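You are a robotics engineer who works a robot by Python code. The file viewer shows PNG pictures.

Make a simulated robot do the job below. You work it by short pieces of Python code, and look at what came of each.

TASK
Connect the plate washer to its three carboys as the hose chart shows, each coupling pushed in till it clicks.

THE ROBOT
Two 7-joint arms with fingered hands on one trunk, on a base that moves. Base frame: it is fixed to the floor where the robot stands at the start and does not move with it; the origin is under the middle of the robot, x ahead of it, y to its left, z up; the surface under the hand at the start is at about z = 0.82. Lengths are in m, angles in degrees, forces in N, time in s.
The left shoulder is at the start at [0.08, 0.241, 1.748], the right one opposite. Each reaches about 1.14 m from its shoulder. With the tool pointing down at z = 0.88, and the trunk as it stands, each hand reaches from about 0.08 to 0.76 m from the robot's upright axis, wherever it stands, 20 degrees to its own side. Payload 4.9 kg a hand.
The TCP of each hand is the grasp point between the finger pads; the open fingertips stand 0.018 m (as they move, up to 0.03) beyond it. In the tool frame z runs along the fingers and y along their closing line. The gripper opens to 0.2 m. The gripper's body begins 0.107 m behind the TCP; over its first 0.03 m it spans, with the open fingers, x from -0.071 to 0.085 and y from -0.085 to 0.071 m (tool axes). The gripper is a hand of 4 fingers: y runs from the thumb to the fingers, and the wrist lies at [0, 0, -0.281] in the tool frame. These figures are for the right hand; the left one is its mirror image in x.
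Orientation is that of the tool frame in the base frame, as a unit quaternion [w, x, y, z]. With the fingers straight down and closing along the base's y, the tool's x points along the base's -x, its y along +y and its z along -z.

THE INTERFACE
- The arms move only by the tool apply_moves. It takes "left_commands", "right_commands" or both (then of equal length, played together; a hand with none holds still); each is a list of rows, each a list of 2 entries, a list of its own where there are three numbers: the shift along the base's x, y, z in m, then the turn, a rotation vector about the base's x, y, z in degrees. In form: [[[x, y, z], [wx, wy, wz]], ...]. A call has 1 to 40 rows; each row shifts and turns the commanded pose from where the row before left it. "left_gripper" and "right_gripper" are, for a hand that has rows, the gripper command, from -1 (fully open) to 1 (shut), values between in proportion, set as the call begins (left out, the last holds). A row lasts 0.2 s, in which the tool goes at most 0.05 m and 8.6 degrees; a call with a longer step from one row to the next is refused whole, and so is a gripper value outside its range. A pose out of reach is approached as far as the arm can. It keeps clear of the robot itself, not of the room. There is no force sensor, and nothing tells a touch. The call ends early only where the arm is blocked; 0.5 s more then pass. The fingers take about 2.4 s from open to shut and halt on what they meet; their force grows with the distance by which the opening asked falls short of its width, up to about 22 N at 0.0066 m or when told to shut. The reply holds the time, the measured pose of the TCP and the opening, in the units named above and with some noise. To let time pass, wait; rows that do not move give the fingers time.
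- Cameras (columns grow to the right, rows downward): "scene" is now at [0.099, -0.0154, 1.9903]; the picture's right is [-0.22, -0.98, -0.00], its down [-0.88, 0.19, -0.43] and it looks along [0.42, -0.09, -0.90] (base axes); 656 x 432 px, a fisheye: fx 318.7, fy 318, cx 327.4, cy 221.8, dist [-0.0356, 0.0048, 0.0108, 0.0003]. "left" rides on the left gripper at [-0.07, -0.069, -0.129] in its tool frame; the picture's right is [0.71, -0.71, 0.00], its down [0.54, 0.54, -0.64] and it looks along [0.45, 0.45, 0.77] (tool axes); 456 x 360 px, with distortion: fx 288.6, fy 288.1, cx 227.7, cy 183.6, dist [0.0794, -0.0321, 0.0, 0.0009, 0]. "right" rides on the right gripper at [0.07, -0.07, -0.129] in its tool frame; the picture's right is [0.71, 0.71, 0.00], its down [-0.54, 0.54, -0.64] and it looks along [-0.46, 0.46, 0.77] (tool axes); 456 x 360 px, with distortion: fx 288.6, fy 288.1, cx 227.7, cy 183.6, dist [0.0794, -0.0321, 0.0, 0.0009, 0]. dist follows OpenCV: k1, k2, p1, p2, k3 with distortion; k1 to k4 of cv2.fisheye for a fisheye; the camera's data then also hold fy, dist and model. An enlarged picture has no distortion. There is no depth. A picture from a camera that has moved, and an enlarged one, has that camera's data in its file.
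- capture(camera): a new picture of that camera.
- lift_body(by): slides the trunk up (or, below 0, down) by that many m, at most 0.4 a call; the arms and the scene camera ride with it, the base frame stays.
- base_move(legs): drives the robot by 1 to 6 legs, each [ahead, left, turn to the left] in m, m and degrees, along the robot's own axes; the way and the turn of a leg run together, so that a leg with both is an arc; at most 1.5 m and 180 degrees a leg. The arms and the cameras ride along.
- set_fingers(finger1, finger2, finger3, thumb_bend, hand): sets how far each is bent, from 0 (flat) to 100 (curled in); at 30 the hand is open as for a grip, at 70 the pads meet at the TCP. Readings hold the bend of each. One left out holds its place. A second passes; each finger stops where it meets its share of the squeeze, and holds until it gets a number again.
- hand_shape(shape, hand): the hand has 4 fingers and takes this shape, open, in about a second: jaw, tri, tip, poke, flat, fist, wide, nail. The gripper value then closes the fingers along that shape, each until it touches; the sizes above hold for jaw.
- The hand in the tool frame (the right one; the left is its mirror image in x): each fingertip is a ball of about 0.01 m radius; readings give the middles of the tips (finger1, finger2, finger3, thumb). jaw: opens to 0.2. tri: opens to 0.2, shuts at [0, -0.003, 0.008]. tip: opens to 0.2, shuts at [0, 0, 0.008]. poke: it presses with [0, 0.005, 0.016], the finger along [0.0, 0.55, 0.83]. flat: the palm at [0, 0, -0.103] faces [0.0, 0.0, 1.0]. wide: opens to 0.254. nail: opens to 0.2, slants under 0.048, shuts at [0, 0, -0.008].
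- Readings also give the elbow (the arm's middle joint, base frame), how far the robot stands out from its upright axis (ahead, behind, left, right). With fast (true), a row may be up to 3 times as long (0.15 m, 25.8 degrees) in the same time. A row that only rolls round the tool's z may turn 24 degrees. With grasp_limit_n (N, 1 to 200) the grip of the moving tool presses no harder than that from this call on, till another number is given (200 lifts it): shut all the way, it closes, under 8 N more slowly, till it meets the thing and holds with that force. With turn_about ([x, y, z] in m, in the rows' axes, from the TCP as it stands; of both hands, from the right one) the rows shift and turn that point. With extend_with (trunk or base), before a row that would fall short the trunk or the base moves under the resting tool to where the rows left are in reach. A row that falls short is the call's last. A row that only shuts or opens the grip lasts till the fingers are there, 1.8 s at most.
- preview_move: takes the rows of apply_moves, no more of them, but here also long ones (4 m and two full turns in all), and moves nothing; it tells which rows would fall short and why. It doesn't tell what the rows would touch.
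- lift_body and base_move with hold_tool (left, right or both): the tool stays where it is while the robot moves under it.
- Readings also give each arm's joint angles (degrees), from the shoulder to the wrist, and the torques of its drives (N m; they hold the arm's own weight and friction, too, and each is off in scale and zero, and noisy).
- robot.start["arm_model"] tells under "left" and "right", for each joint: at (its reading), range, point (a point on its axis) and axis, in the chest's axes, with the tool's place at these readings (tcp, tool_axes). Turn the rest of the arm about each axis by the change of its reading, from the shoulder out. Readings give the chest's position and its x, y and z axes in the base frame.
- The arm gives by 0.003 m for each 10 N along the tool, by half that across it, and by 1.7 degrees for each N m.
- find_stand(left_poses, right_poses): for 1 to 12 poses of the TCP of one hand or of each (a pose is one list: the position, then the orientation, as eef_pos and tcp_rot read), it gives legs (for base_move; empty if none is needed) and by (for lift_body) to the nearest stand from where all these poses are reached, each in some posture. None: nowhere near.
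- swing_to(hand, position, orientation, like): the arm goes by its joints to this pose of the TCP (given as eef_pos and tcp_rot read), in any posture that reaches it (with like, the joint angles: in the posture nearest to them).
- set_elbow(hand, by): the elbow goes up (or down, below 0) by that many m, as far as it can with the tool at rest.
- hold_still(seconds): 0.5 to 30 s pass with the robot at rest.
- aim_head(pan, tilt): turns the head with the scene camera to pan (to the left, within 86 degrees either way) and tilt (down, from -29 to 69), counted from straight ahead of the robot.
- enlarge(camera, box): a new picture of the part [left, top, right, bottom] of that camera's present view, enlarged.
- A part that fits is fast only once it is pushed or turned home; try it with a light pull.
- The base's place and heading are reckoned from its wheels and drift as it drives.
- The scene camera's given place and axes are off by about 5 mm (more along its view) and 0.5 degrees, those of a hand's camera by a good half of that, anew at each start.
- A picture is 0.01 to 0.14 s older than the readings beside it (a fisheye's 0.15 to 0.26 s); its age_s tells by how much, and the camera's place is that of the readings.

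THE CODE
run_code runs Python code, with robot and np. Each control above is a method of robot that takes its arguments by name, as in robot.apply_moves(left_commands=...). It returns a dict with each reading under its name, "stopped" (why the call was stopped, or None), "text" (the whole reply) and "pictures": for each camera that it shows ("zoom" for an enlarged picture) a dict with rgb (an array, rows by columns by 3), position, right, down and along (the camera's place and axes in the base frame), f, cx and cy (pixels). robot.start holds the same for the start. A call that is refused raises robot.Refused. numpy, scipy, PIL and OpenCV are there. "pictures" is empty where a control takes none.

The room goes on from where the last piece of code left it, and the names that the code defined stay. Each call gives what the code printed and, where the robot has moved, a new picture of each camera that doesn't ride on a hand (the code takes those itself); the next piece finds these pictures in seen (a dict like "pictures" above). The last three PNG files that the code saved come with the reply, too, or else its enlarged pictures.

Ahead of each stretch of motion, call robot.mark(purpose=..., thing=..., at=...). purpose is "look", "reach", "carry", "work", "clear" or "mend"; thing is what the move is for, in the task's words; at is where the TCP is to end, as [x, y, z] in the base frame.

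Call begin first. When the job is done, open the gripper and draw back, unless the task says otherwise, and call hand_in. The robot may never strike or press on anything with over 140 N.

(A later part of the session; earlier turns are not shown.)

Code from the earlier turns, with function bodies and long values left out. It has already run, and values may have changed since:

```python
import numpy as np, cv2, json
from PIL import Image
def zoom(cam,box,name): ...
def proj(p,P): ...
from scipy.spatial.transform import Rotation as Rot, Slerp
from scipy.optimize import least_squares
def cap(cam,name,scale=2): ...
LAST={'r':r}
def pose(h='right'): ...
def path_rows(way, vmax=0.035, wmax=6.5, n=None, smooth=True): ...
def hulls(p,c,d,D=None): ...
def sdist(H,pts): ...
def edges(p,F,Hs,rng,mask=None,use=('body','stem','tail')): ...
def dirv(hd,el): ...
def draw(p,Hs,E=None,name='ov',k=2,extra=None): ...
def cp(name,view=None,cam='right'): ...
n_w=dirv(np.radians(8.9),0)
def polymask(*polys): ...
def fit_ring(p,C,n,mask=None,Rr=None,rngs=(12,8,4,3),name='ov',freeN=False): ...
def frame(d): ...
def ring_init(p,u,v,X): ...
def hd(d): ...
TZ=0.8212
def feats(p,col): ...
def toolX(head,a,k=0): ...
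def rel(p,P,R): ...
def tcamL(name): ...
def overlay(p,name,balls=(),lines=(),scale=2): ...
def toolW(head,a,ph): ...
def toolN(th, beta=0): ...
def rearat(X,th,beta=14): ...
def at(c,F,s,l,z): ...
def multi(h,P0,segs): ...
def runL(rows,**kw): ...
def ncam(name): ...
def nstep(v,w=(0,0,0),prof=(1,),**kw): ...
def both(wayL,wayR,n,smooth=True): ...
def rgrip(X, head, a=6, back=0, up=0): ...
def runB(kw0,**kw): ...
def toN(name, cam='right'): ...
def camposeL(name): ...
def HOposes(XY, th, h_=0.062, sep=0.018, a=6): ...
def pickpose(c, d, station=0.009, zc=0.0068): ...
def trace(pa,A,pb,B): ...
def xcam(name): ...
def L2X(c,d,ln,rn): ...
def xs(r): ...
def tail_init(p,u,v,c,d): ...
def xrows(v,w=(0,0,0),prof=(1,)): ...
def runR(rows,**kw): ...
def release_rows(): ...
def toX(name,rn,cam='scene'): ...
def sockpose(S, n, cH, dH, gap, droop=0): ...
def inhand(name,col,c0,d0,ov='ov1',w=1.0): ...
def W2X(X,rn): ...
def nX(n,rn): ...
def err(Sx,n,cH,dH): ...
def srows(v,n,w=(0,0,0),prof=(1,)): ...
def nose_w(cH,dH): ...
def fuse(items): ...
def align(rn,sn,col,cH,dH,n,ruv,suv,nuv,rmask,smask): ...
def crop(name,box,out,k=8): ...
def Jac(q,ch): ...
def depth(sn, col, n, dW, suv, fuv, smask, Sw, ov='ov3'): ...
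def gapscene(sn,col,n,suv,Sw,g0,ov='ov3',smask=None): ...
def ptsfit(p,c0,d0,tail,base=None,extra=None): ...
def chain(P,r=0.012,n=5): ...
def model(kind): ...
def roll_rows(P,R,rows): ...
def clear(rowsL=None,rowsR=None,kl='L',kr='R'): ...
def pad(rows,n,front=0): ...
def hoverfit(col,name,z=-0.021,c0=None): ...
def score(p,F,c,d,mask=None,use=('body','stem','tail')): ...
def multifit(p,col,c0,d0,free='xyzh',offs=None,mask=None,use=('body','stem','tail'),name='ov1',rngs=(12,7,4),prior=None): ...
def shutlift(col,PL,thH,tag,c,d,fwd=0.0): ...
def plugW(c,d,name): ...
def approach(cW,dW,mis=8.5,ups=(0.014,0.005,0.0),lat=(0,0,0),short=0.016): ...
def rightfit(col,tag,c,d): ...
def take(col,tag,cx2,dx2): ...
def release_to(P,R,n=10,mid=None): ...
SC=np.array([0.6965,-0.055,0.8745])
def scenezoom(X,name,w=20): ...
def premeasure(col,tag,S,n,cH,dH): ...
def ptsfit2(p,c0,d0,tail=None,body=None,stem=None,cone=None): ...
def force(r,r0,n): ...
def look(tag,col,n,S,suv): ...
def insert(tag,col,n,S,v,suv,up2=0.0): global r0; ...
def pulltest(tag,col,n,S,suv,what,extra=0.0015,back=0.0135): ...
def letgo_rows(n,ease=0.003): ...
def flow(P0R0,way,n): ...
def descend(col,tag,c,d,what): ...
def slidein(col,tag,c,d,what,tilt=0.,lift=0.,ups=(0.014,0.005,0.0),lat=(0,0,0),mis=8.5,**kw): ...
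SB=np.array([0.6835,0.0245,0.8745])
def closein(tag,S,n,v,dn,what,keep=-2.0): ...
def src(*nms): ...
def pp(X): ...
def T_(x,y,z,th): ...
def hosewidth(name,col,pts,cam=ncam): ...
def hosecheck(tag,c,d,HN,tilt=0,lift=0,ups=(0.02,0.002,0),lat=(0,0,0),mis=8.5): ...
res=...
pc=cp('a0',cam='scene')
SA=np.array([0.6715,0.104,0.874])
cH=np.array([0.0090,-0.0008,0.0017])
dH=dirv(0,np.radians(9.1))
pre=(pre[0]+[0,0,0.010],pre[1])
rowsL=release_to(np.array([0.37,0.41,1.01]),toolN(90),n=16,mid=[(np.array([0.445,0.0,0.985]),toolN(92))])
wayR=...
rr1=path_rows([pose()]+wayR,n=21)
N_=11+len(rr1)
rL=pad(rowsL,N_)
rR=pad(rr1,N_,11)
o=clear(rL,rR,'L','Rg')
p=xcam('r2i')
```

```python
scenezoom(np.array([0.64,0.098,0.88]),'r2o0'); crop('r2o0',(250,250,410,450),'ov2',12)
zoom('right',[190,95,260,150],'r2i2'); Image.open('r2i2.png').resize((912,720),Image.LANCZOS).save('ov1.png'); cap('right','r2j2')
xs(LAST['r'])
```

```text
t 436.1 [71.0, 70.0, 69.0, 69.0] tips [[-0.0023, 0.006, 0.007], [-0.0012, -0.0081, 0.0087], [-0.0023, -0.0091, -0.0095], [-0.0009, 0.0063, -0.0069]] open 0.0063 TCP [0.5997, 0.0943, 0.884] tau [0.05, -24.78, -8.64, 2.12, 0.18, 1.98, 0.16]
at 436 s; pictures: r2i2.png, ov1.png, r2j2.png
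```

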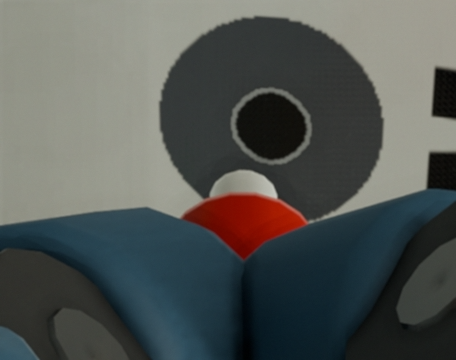

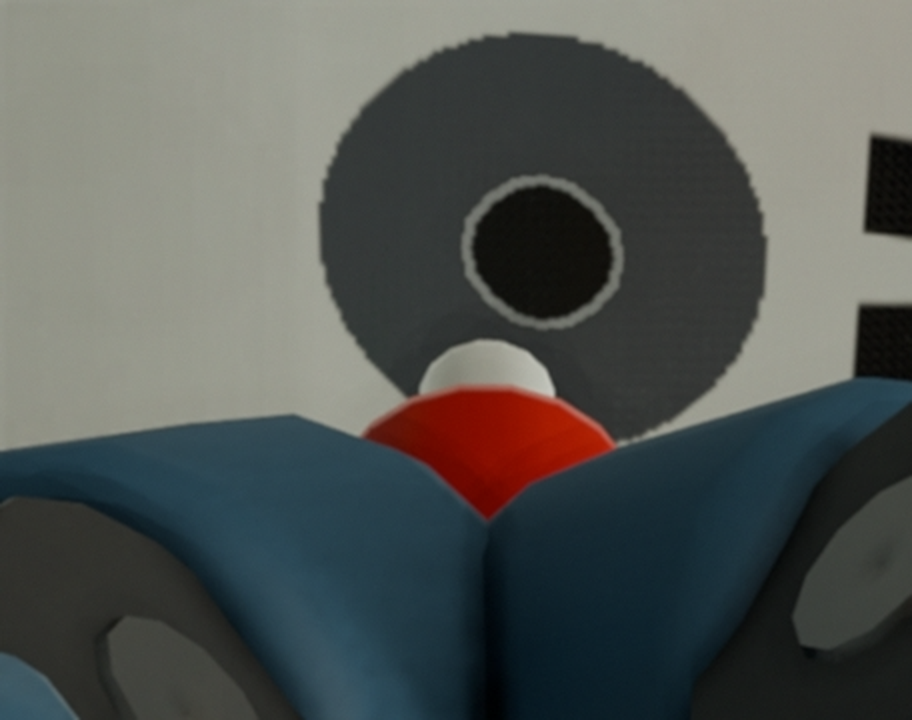

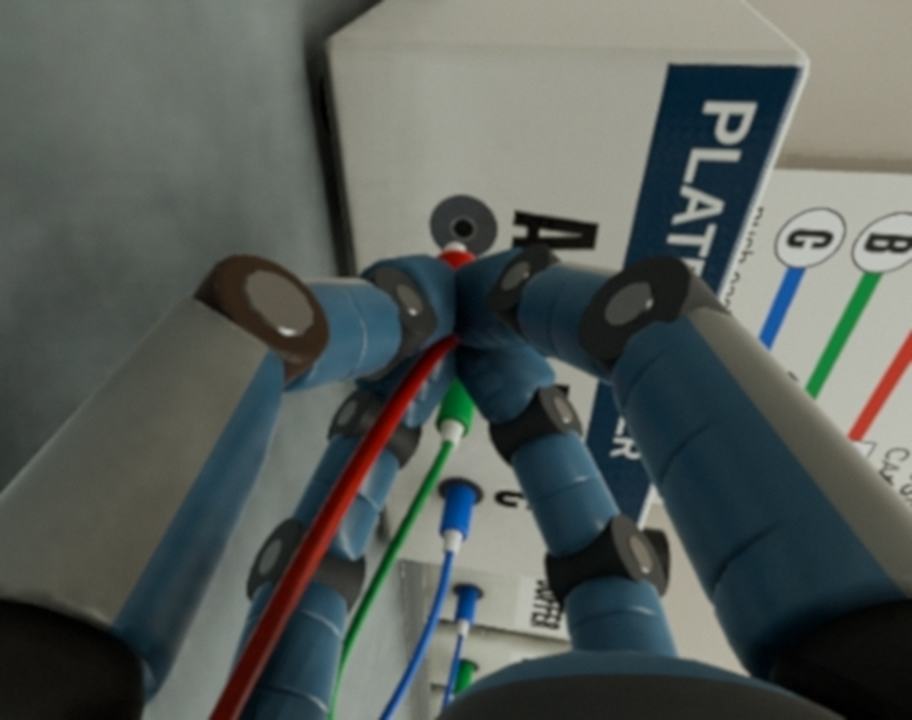

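```python
Image.open('r2o0.png').save('ov3.png'); crop('r2o0',(250,230,410,430),'ov2',10); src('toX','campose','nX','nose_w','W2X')
```

```text
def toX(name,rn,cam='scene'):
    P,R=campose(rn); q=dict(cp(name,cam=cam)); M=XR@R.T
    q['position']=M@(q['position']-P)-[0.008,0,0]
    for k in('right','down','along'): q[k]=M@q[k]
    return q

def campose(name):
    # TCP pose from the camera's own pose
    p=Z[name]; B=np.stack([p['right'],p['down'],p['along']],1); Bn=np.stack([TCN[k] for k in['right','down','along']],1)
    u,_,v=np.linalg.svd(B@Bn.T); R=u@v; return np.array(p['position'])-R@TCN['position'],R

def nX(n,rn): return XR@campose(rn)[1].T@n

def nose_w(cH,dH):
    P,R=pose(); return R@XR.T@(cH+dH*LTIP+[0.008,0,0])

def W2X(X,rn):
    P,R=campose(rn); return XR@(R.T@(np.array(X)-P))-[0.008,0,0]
at 436 s; pictures: ov3.png, ov2.png
```

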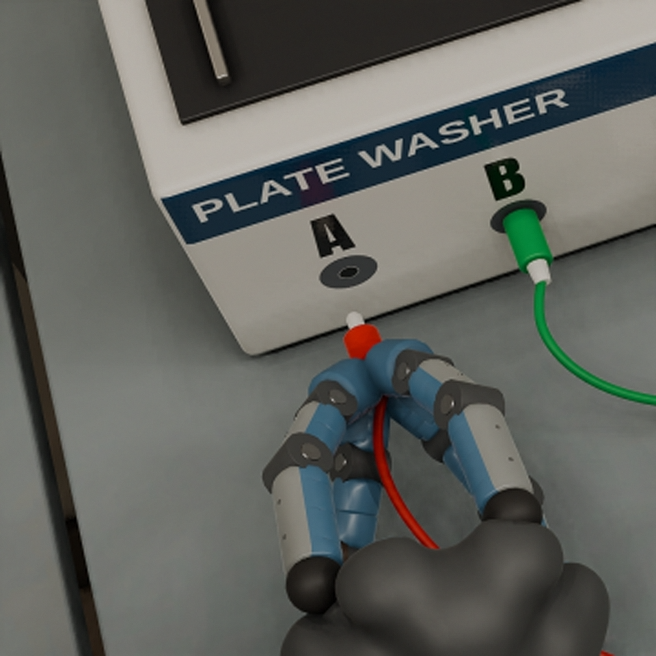

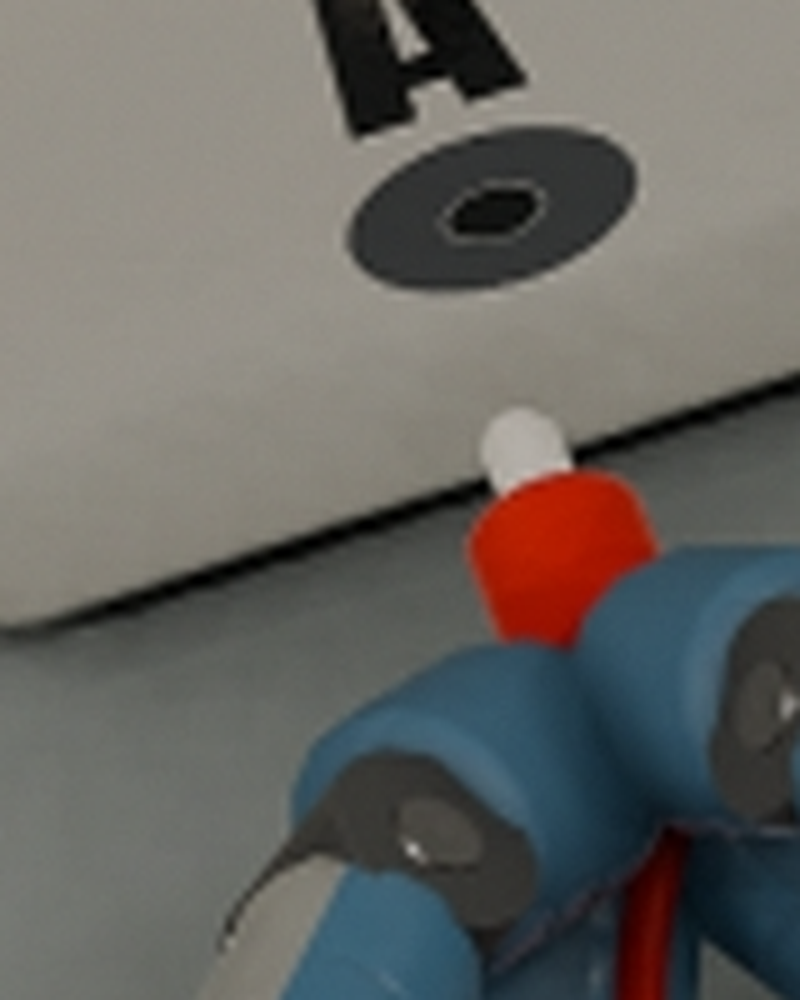

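```python
def twoview(rn,sn,col,c,d,n,ruv,suv,S0,rmask,smask,ringmask=None,sringmask=None):
    nx=nX(n,rn); p=xcam(rn)
    Sx=fit_ring(p,ring_init(p,*ruv,S0),nx,mask=ringmask,name='ov3',rngs=(14,8,4,3))
    ps=toX(sn,rn); Ss=fit_ring(ps,ring_init(ps,*suv,Sx),nx,name=None,mask=sringmask,rngs=(4,3,2)); Ss=ring_init(ps,*proj(ps,Ss),Sx); ps['position']=ps['position']+(Sx-Ss)
    FF=[feats(p,col),feats(ps,col)]; cams=[p,ps]; ms=[rmask,smask]
    un=lambda x:(x[:3],dirv(x[3]*50,x[4]*50)); x=np.r_[c,np.arctan2(d[1],d[0])/50,np.arcsin(d[2])/50]
    for rr_,rs in((25,8),(14,5),(7,3),(4,2),(3,2)):
        E=[edges(q,F,hulls(q,*un(x)),rg,m,('body','stem')) for q,F,m,rg in zip(cams,FF,ms,(rr_,rs))]
        def f(x):
            o=[]
            for q,Eq,w in zip(cams,E,(1,2.)):
                H=hulls(q,*un(x)); o+=[w*sdist(H[k],e) for k,e in Eq.items() if len(e)]
            return np.concatenate(o)
        s=least_squares(f,x,x_scale=1e-4,loss='soft_l1',f_scale=.5,max_nfev=40); x=s.x
    c,d=un(x); draw(p,hulls(p,c,d).values(),E[0].values(),'ov1'); draw(ps,hulls(ps,c,d).values(),E[1].values(),'ov2')
    cov=np.linalg.inv(s.jac.T@s.jac)*0.25; print('fit',c,'head %.1f el %.1f'%(hd(d),np.degrees(np.arcsin(d[2]))),'med %.2f'%np.median(np.abs(s.fun)),'sd',np.round(np.sqrt(np.diag(cov))*[1000,1000,1000,2865,2865],2),[{k:len(e) for k,e in Eq.items()} for Eq in E])
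    return c,d,Sx,nx,err(Sx,nx,c,d)
rm=polymask([(0,226),(148,207),(183,219),(212,231),(244,259),(265,241),(308,224),(430,188),(456,188),(456,360),(0,360)])
sm=polymask([(305,390),(322,368),(350,357),(365,359),(370,347),(384,339),(420,338),(520,420),(300,450)])
cH2,dH2,Sx,nx,v=twoview('r2i2','r2o0','red',np.array([0.019,-0.001,0.0003]),dirv(0,np.radians(3)),n_w,(271,126),(348,271),np.array([0.0638,-0.0027,0.0032]),rm,sm,ringmask=lambda pts,k=None:pts[:,1]<175)
crop('ov2',(600,480,860,800),'ov2',6)
```

```text
ring [ 0.0638 -0.0026  0.0032] dhead 0.00 med 0.38 n 227 range 0.2250
ring [ 0.0667 -0.0027  0.004 ] dhead 0.00 med 0.12 n 73 range 1.1432
fit [ 0.0158 -0.0003 -0.    ] head 3.0 el 0.3 med 0.26 sd [0.04 0.04 0.04 0.1  0.12] [{'body': 21, 'stem': 32}, {'body': 16, 'stem': 14}]
socket from nose: gap 0.0222 left -0.0038 up -0.0006 | plug vs axis: head 2.9 el -9.3
at 436 s; pictures: ov3.png, ov1.png, ov2.png
```

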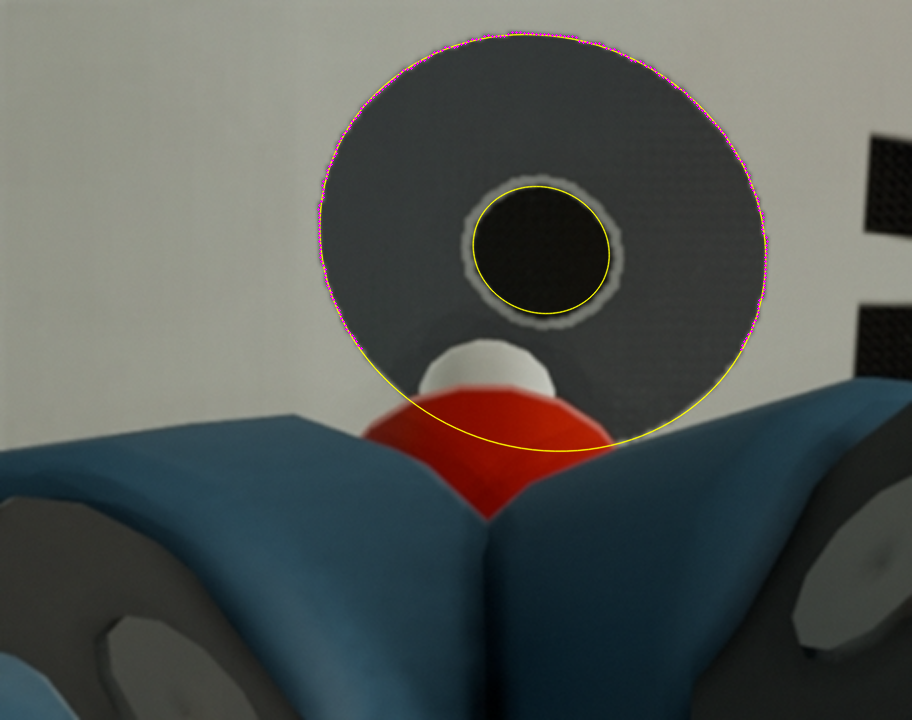

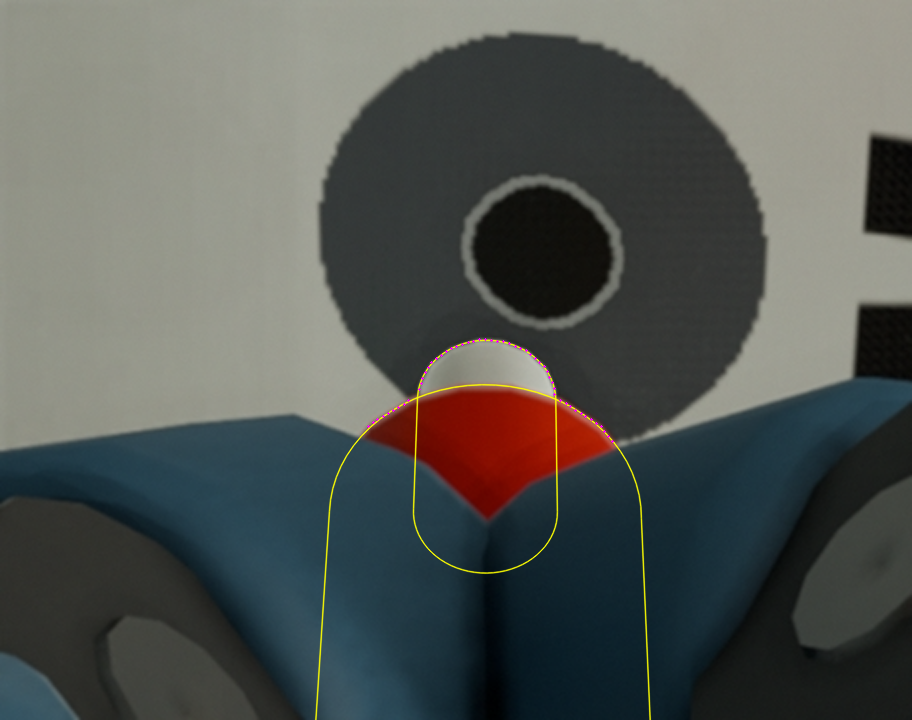

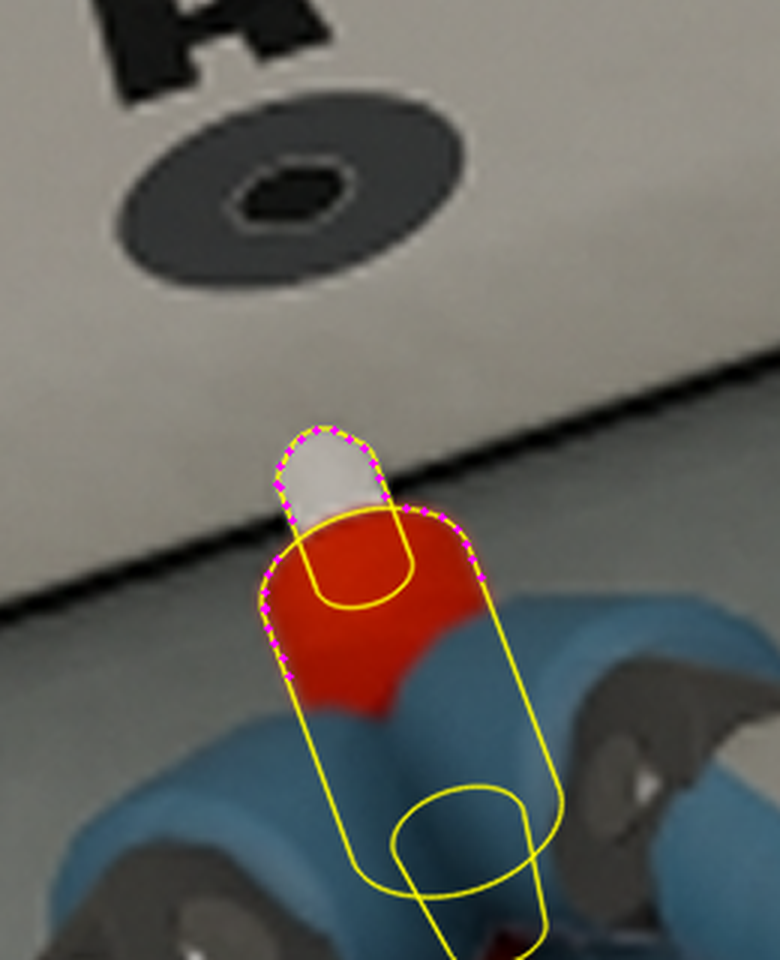

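```python
cH,dH=cH2,dH2; dn=dH@frame(nx)
P0,R0=pose(); N0=P0+nose_w(cH,dH); W=frame(n_w)
M,rr=model('Rg')
for keep in(-2,-3,-4,-5):
    w=np.array([0,np.degrees(np.arcsin(dn[2]))-keep,-hd(dn)]); Rt=Rot.from_rotvec(np.radians(W@w)).as_matrix()
    N1=N0+W@(v-[0.007,0,0]); P1=N1+Rt@(P0-N0); R1=Rt@R0
    Y=P1+M@R1.T; h_=Y[:,2]-rr-TZ; i=np.argsort(h_)[:6]; print(keep,'pitch %.1f'%-np.degrees(np.arcsin(R1[2,2])),np.round(P1,4),np.round(h_[i],4),np.round(M[i,2],3),'wrist',np.round(P1-R1[:,2]*0.281,3))
w=np.array([0,np.degrees(np.arcsin(dn[2]))+3.5,-hd(dn)])
rows=srows(v-[0.007,0,0],n_w,w,prof=(1,2,3,2,1))
print(robot.preview_move(right_commands=rows+srows([0.027,0,0],n_w),turn_about=nose_w(cH,dH).tolist())['text'][:400]); print(LAST['r']['right_elbow'])
```

```text
-2 pitch 2.2 [0.6143 0.0953 0.8772] [0.0036 0.0038 0.004  0.004  0.0042 0.0042] [-0.13  -0.13  -0.047 -0.047 -0.047 -0.047] wrist [0.335 0.067 0.888]
-3 pitch 3.2 [0.6143 0.0953 0.878 ] [0.0057 0.0057 0.0059 0.0059 0.0068 0.0069] [-0.047 -0.047 -0.047 -0.047 -0.13  -0.13 ] wrist [0.335 0.067 0.894]
-4 pitch 4.2 [0.6144 0.0953 0.8789] [0.0075 0.0075 0.0076 0.0076 0.009  0.0091] [-0.047 -0.047 -0.047 -0.047 -0.062 -0.062] wrist [0.336 0.067 0.9  ]
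-5 pitch 5.2 [0.6144 0.0953 0.8798] [0.0093 0.0093 0.0093 0.0093 0.011  0.0111] [-0.047 -0.047 -0.047 -0.047 -0.062 -0.062] wrist [0.336 0.067 0.905]
every row is in reach
right fingertips at the last pose, as now bent (base frame): [[0.647, 0.107, 0.885], [0.649, 0.092, 0.887], [0.648, 0.091, 0.869], [0.647, 0.108, 0.871]]
[0.1135, 0.036, 1.288]
at 436 s; pictures: scene
```

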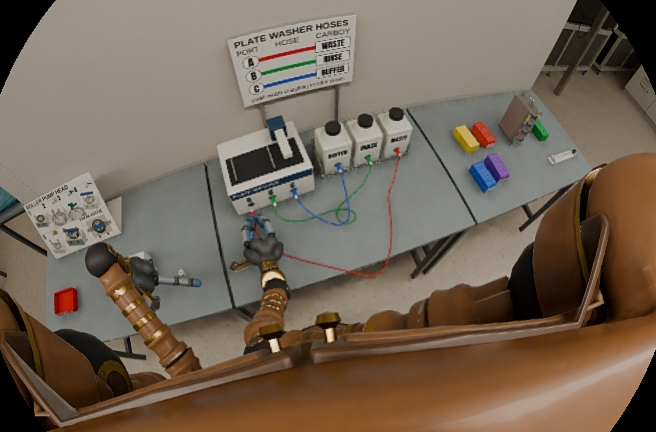

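```python
w=np.array([0,np.degrees(np.arcsin(dn[2]))+3.2,-hd(dn)])
robot.mark(purpose='carry',thing='second red coupling up to washer port A',at=[0.6143,0.0953,0.878])
rA0=LAST['r']
r=runR(srows(v-[0.007,0,0],n_w,w,prof=(1,2,3,2,1)),turn_about=nose_w(cH,dH).tolist()); force(r,rA0,n_w); print(r['stopped'],r['right_joint angles'])
zoom('right',[190,95,260,150],'r2n'); scenezoom(SA,'r2o'); cap('right','r2j3')
```

```text
t 437.4 [71.0, 70.0, 69.0, 69.0] tips [[-0.0023, 0.006, 0.007], [-0.0012, -0.0081, 0.0087], [-0.0023, -0.0091, -0.0095], [-0.0009, 0.0063, -0.0069]] open 0.0063 TCP [0.6152, 0.0961, 0.8784] tau [-0.57, -24.14, -7.21, 0.82, -0.13, 1.86, 0.24] 
force on the work (fwd,left,up) [-3.1  0.8 -0.5] moved [ 0.0156 -0.0006 -0.0056]
None [96.9, -44.9, -43.1, 45.4, -71.0, 56.3, 43.8]
at 437 s; pictures: scene, r2n.png, r2o.png, r2j3.png
```

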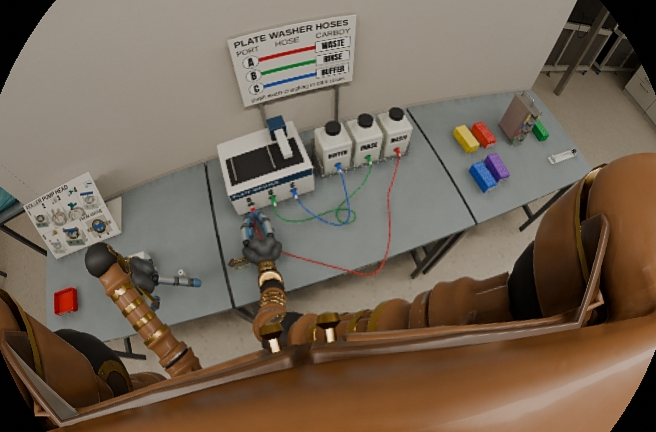

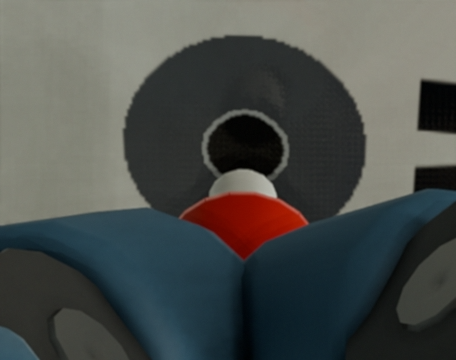

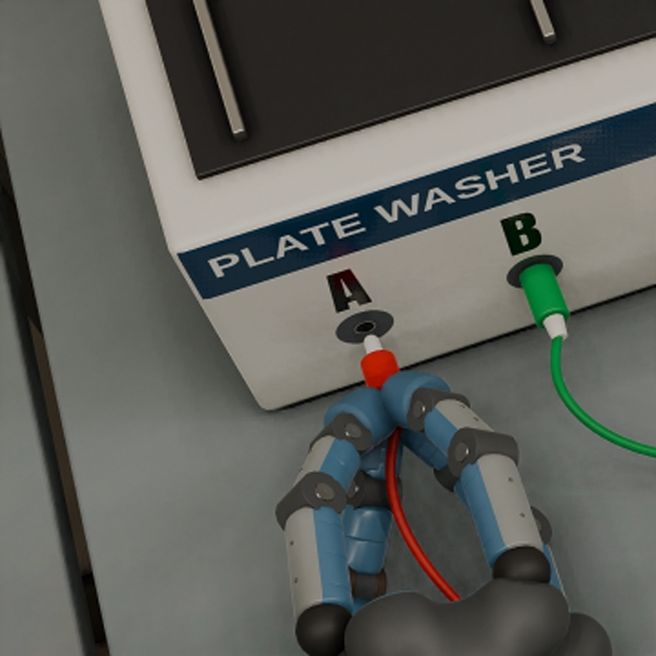

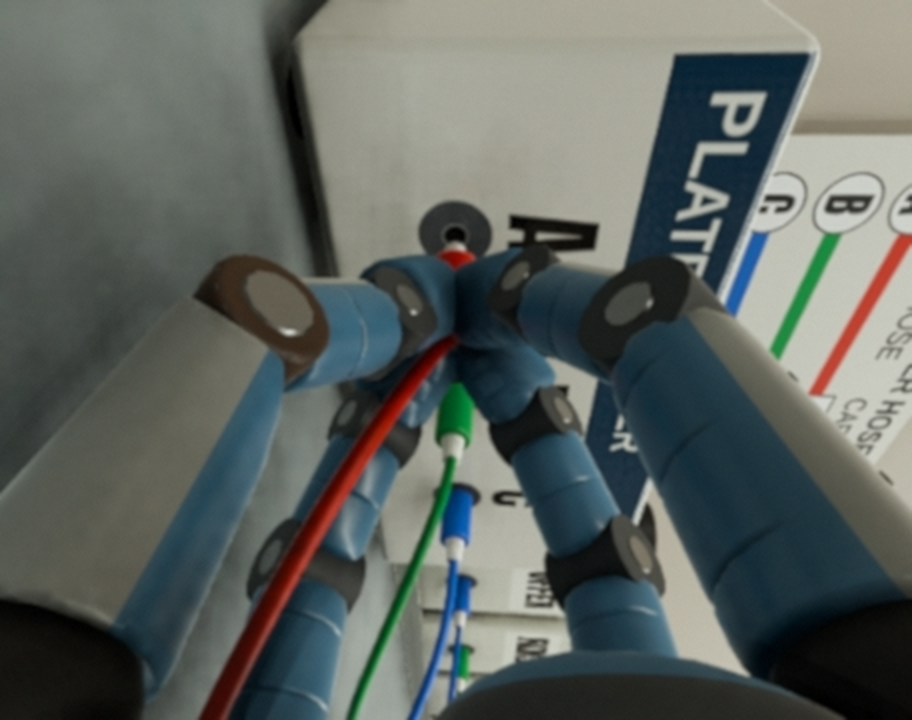

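```python
sm=polymask([(322,420),(338,396),(365,386),(381,388),(386,378),(402,369),(440,370),(540,450),(315,480)])
cH2,dH2,Sx,nx,v=twoview('r2n','r2o','red',cH,dH,n_w,(245,147),(365,326),np.array([0.049,0.001,0.0004]),rm,sm,ringmask=lambda pts,k=None:pts[:,1]<190,sringmask=lambda pts,k=None:np.linalg.norm(pts-[372,342],axis=1)>14)
crop('ov2',(620,560,880,860),'ov2',6)
```

```text
ring [0.0486 0.0023 0.0002] dhead 0.00 med 0.38 n 229 range 0.2092
ring [0.0507 0.0037 0.0028] dhead 0.00 med 0.13 n 60 range 1.1408
fit [ 0.0166 -0.0005 -0.0002] head 2.8 el 0.4 med 0.29 sd [0.06 0.04 0.04 0.1  0.12] [{'body': 23, 'stem': 31}, {'body': 19, 'stem': 11}]
socket from nose: gap 0.0061 left 0.0011 up -0.0002 | plug vs axis: head -0.5 el -3.1
at 437 s; pictures: ov3.png, ov1.png, ov2.png
```

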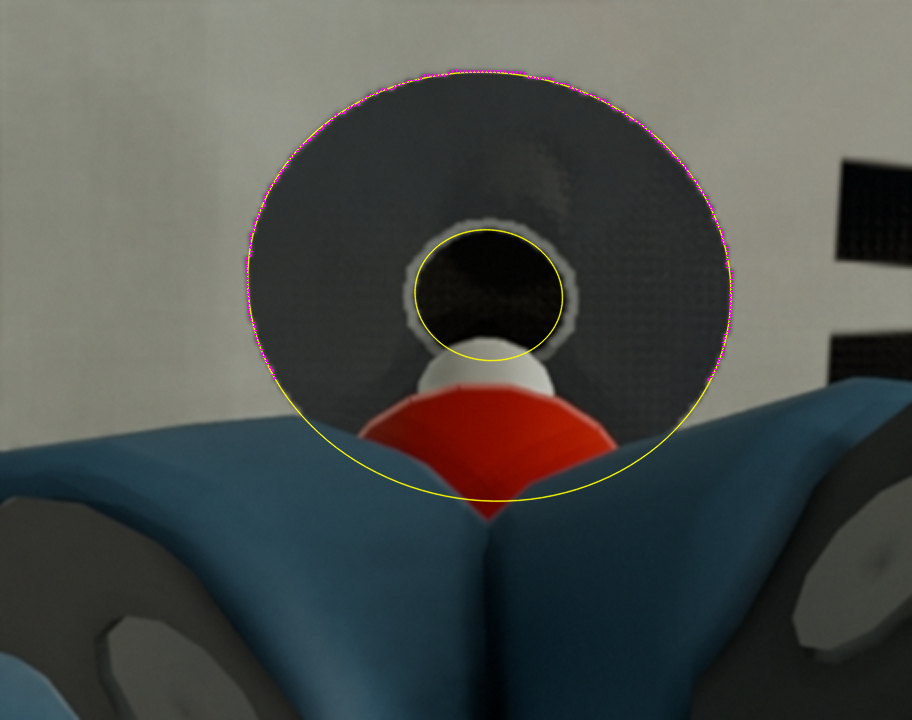

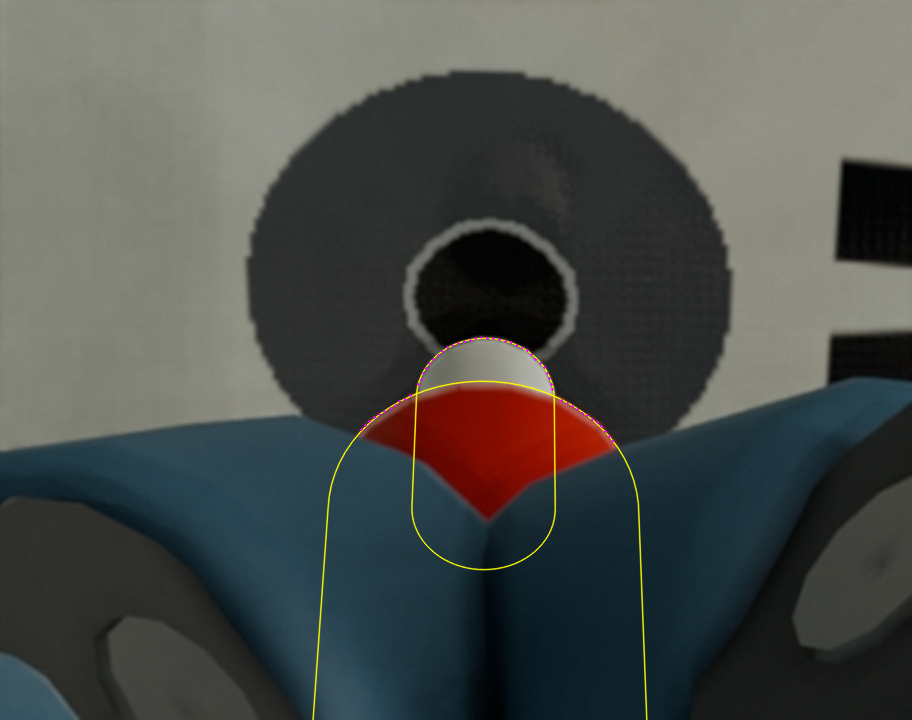

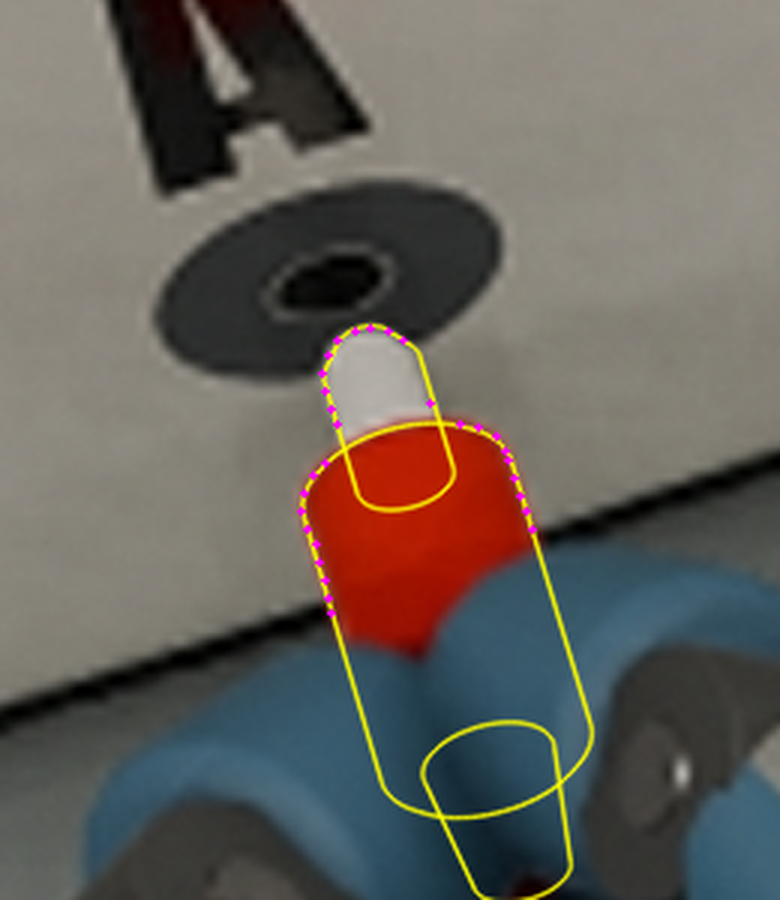

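```python
robot.mark(purpose='work',thing='red coupling into washer port A',at=(pose()[0]+n_w*0.026).tolist())
r0=LAST['r']
r=runR(srows([0.003,0.0011,0.0],n_w,prof=(1,1))+srows([0.008,0,0],n_w,prof=(1,1,1,1))); F=force(r,r0,n_w)
g=look('r2p1','red',n_w,SA,(365,326))
```

```text
t 438.9 [71.0, 70.0, 69.0, 69.0] tips [[-0.0023, 0.006, 0.007], [-0.0006, -0.0083, 0.0098], [-0.0023, -0.0091, -0.0095], [-0.0009, 0.0063, -0.0069]] open 0.0064 TCP [0.6252, 0.0988, 0.8782] tau [-0.15, -25.67, -8.16, 0.18, -0.18, 2.06, 0.2] 
force on the work (fwd,left,up) [2.2 0.6 0.7] moved [ 0.0103  0.0011 -0.0002]
ring [0.6702 0.1024 0.8806] dhead 0.00 med 0.12 n 41 range 1.1345
body-to-wall gap 0.0100 ring px [364.2 325.8]
at 439 s; pictures: scene, r2p1R.png, r2p1S.png, ov3.png
```

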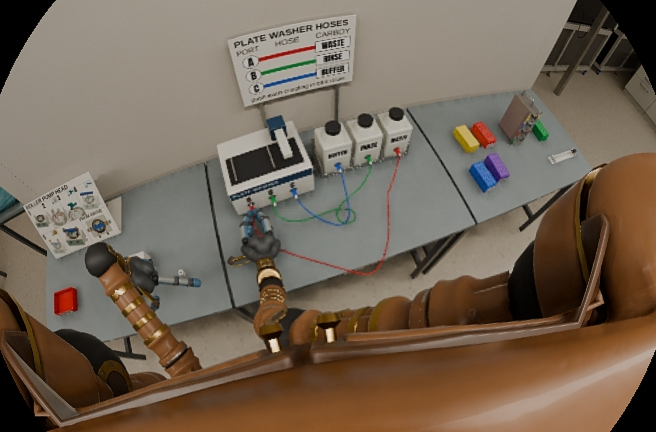

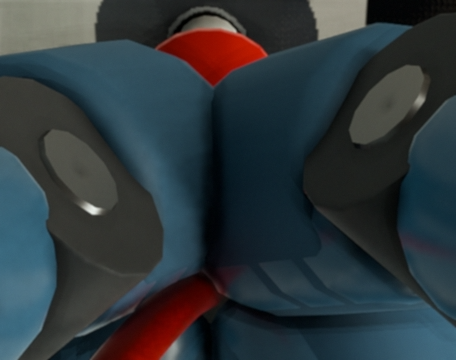

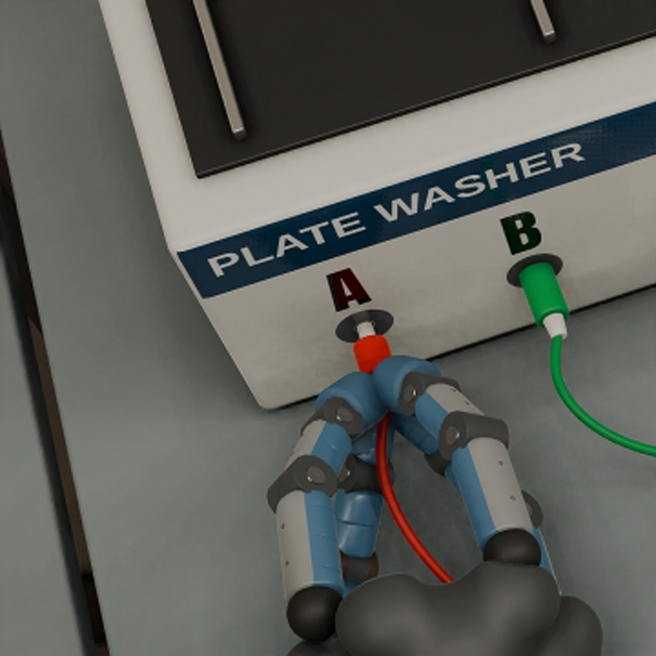

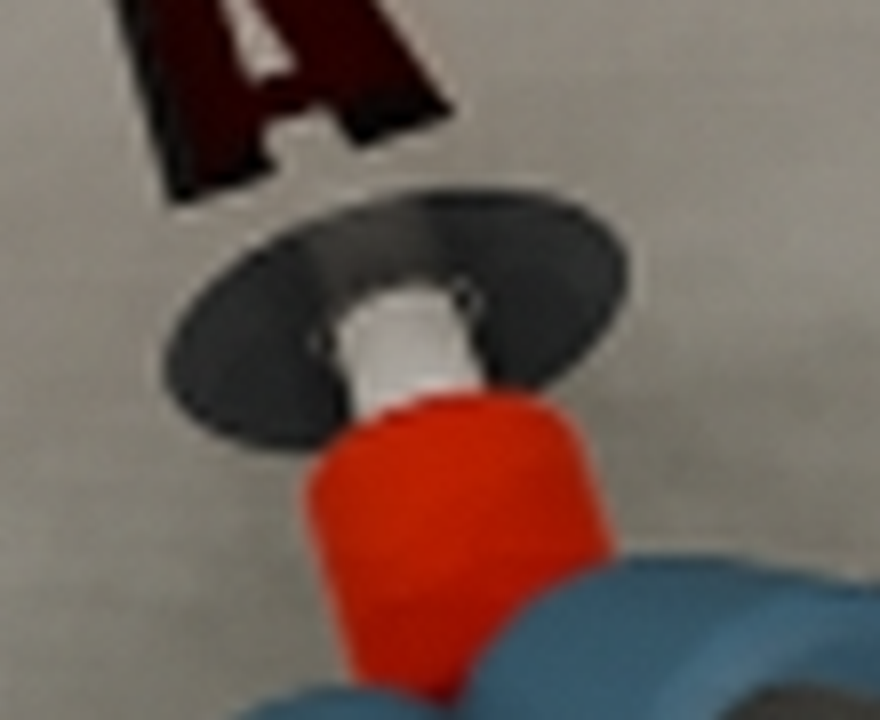

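```python
r=runR(srows([0.0155,0,-0.0003],n_w,prof=(1,1,1,1,1,1,1)),right_gripper=1,grasp_limit_n=22); F=force(r,r0,n_w)
g=look('r2p2','red',n_w,SA,(364,325))
```

```text
t 440.6 [71.0, 70.0, 70.0, 69.0] tips [[-0.0023, 0.006, 0.007], [-0.001, -0.0078, 0.0081], [-0.0023, -0.0091, -0.0095], [-0.0009, 0.0063, -0.0069]] open 0.0066 TCP [0.6344, 0.1012, 0.878] tau [5.34, -27.82, -10.43, 2.86, -0.45, 1.48, 0.19] 
force on the work (fwd,left,up) [19.2  0.3 -2.5] moved [ 0.0198  0.0021 -0.0004]
ring [0.6704 0.1025 0.8806] dhead 0.00 med 0.12 n 39 range 1.1369
body-to-wall gap -0.0004 ring px [364.3 325.2]
at 441 s; pictures: scene, r2p2R.png, r2p2S.png, ov3.png
```

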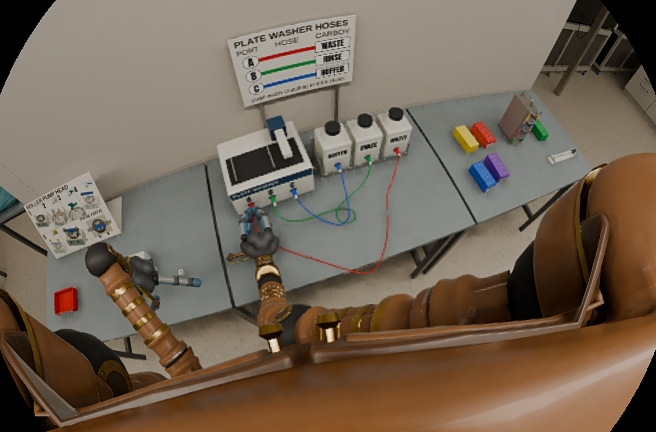

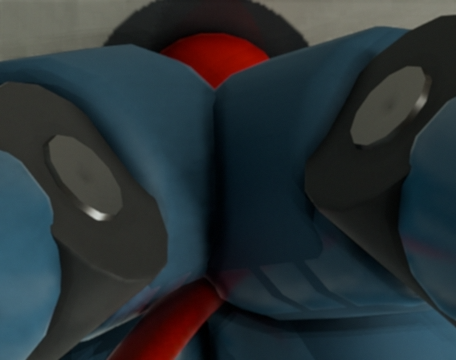

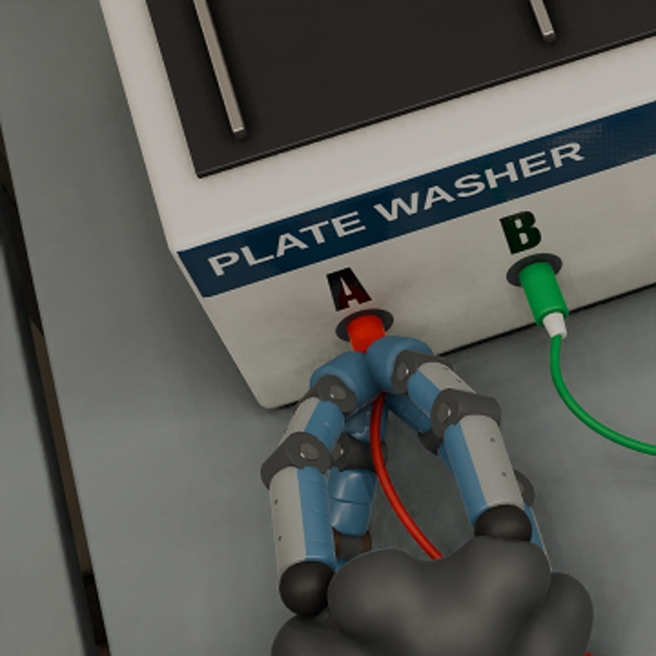

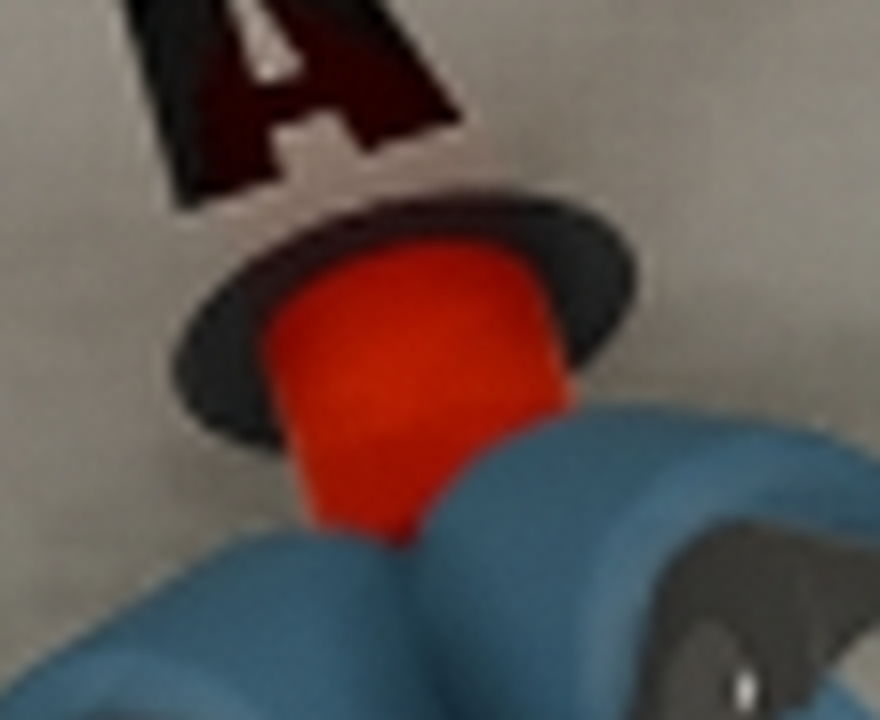

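```python
g=pulltest('r2p','red',n_w,SA,(364,325),'red coupling in port A',extra=0.0015,back=0.013)
```

```text
t 442.8 [71.0, 70.0, 70.0, 69.0] tips [[-0.0023, 0.006, 0.007], [-0.0006, -0.0077, 0.0086], [-0.0023, -0.0091, -0.0095], [-0.0009, 0.0063, -0.0069]] open 0.0063 TCP [0.6342, 0.1001, 0.8783] tau [-2.41, -22.23, -4.98, 0.3, 0.16, 2.1, 0.15] 
force on the work (fwd,left,up) [-8.6 -1.   1.2] moved [ 0.0194  0.001  -0.0001]
ring [0.6725 0.103  0.8768] dhead 0.00 med 0.07 n 38 range 1.1384
body-to-wall gap -0.0004 ring px [365.1 328. ]
at 443 s; pictures: scene, r2p3R.png, r2p3S.png, ov3.png
```

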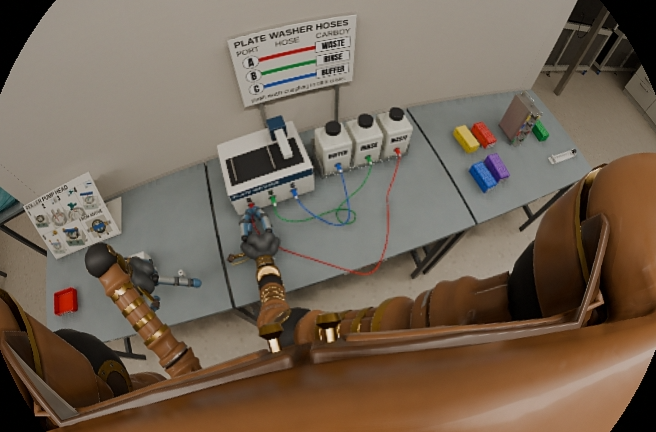

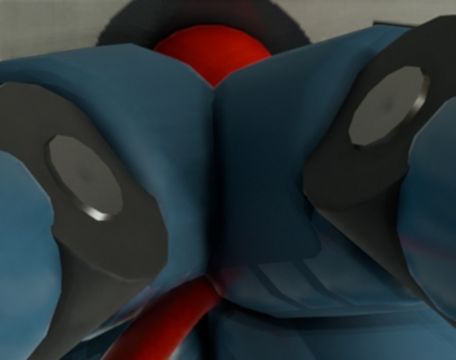

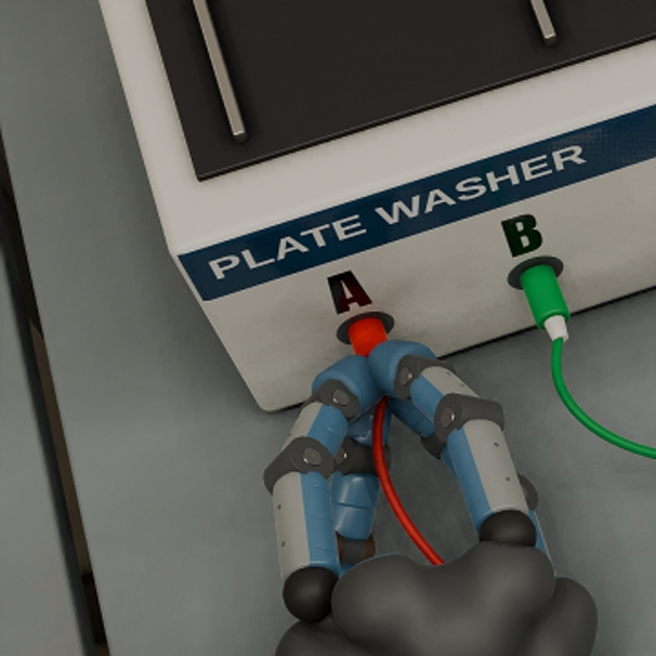

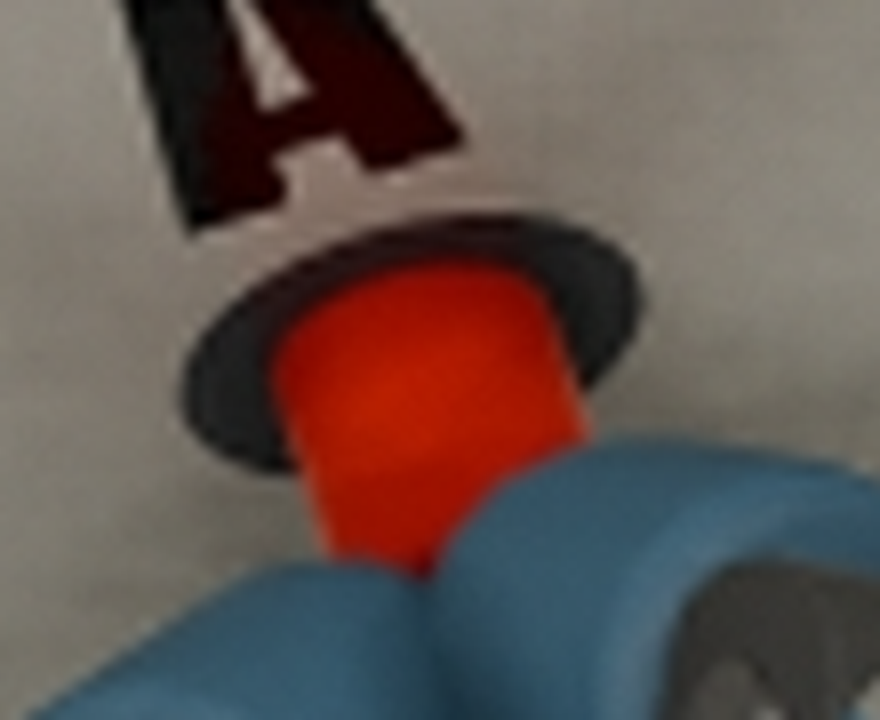

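```python
P0,R0=pose(); h0=hd(R0[:,2]); tipc=P0+R0[:,2]*0.008
def byTip(dv,pitch,head=None):
    R=toolX(h0 if head is None else head,pitch,3); return tipc+frame(n_w)@np.array(dv,float)-R[:,2]*0.008,R
print(h0,-np.degrees(np.arcsin(R0[2,2])))
a1=byTip([0.004,0,0],4.0); a2=byTip([0.004,0,0.0005],6.5); a3=byTip([0.002,0,0.002],9)
rows=path_rows([(P0,R0),a1],n=1)+path_rows([a1,a2],n=1)+path_rows([a2,a3],n=1)
b1=byTip([-0.024,0,0.014],11); b2=byTip([-0.075,-0.01,0.085],16)
rows+=path_rows([a3,b1,b2],n=7)
fin=(np.array([0.45,-0.16,1.06]),toolX(22,32,3))
rows2=path_rows([b2,(np.array([0.51,0.02,1.01]),toolX(12,22,3)),fin],n=11)
o=clear(None,rows+rows2,'L','R'); print(np.round(o[:,4],3))
print(robot.preview_move(right_commands=rows+rows2)['text'][:400])
```

```text
5.602273229659633 3.6433532699933484
min clearance hands 0.085  L-washer 0.301  R-washer 0.009  L-bench 0.184  R-bench -0.005 at rows [10  0  2  0  0]
[-0.005 -0.004 -0.001  0.004  0.008  0.018  0.034  0.054  0.073  0.087
  0.095  0.103  0.115  0.132  0.146  0.157  0.166  0.174  0.182  0.19
  0.196  0.199]
right hand would fall short: row 17, 18, 19, 20, 21 (row 17: joint 3 at its end (1 is at the shoulder); short by 0.024 m and 2.0 degrees; another posture of the arm reaches the last pose; with extend_with the robot looks for a place from which the rows are in reach)
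right fingertips at the last pose, as now bent (base frame): [[0.45, -0.152, 1.063], [0.457, -0.164, 1.064], [0.449, -0.17, 1.049], [
at 443 s; pictures: scene
```

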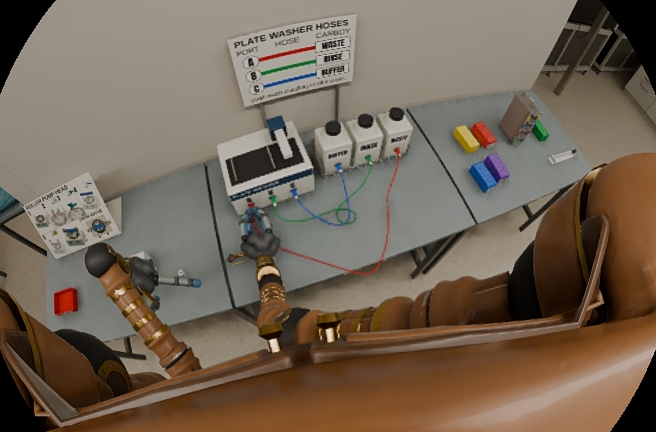

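```python
for fin in [(np.array([0.49,-0.13,1.0]),toolX(50,16,3)),(np.array([0.50,-0.15,1.01]),toolX(40,18,3)),(np.array([0.48,-0.08,1.0]),toolX(45,16,3))]:
    mid=(b2[0]+(fin[0]-b2[0])*[0.55,0.4,0.65],toolX(h0+(hd(fin[1][:,2])-h0)*0.45,16,3))
    rows2=path_rows([b2,mid,fin],n=11)
    print(robot.preview_move(right_commands=rows+rows2)['text'][:200])
```

```text
right hand would fall short: row 16, 17, 18, 19, 20, 21 (row 16: joint 3 at its end (1 is at the shoulder); short by 0.018 m and 3.0 degrees; another posture of the arm reaches the last pose; with ext
right hand would fall short: row 16, 17, 18, 19, 20, 21 (row 16: joint 3 at its end (1 is at the shoulder); short by 0.019 m and 2.0 degrees; another posture of the arm reaches the last pose; with ext
right hand would fall short: row 16, 17, 18, 19, 20, 21 (row 16: joint 3 at its end (1 is at the shoulder); short by 0.004 m and 1.0 degrees; another posture of the arm reaches the last pose; with ext
at 443 s; pictures: scene
```

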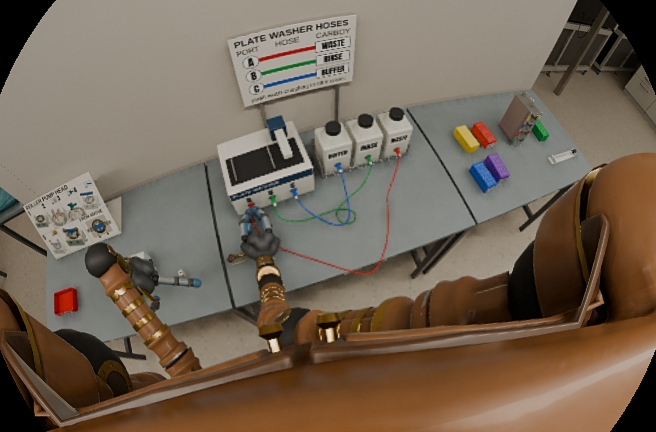

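```python
cands=[(np.array([0.50,0.06,1.0]),toolX(15,16,3)),(np.array([0.49,0.03,1.0]),toolX(25,14,3)),(np.array([0.48,0.0,0.995]),toolX(35,12,3))]
for fin in cands:
    rows2=path_rows([b2,fin],n=7)
    print(robot.preview_move(right_commands=rows+rows2)['text'][:160])
```

```text
every row is in reach
right fingertips at the last pose, as now bent (base frame): [[0.501, 0.067, 1.004], [0.506, 0.054, 1.006], [0.502, 0.051, 0.989], [0.498,
every row is in reach
right fingertips at the last pose, as now bent (base frame): [[0.489, 0.037, 1.005], [0.496, 0.026, 1.007], [0.493, 0.022, 0.989], [0.486,
right hand would fall short: row 15, 16, 17 (row 15: joint 3 at its end (1 is at the shoulder); short by 0.006 m and 1.0 degrees; another posture of the arm rea
at 443 s; pictures: scene
```

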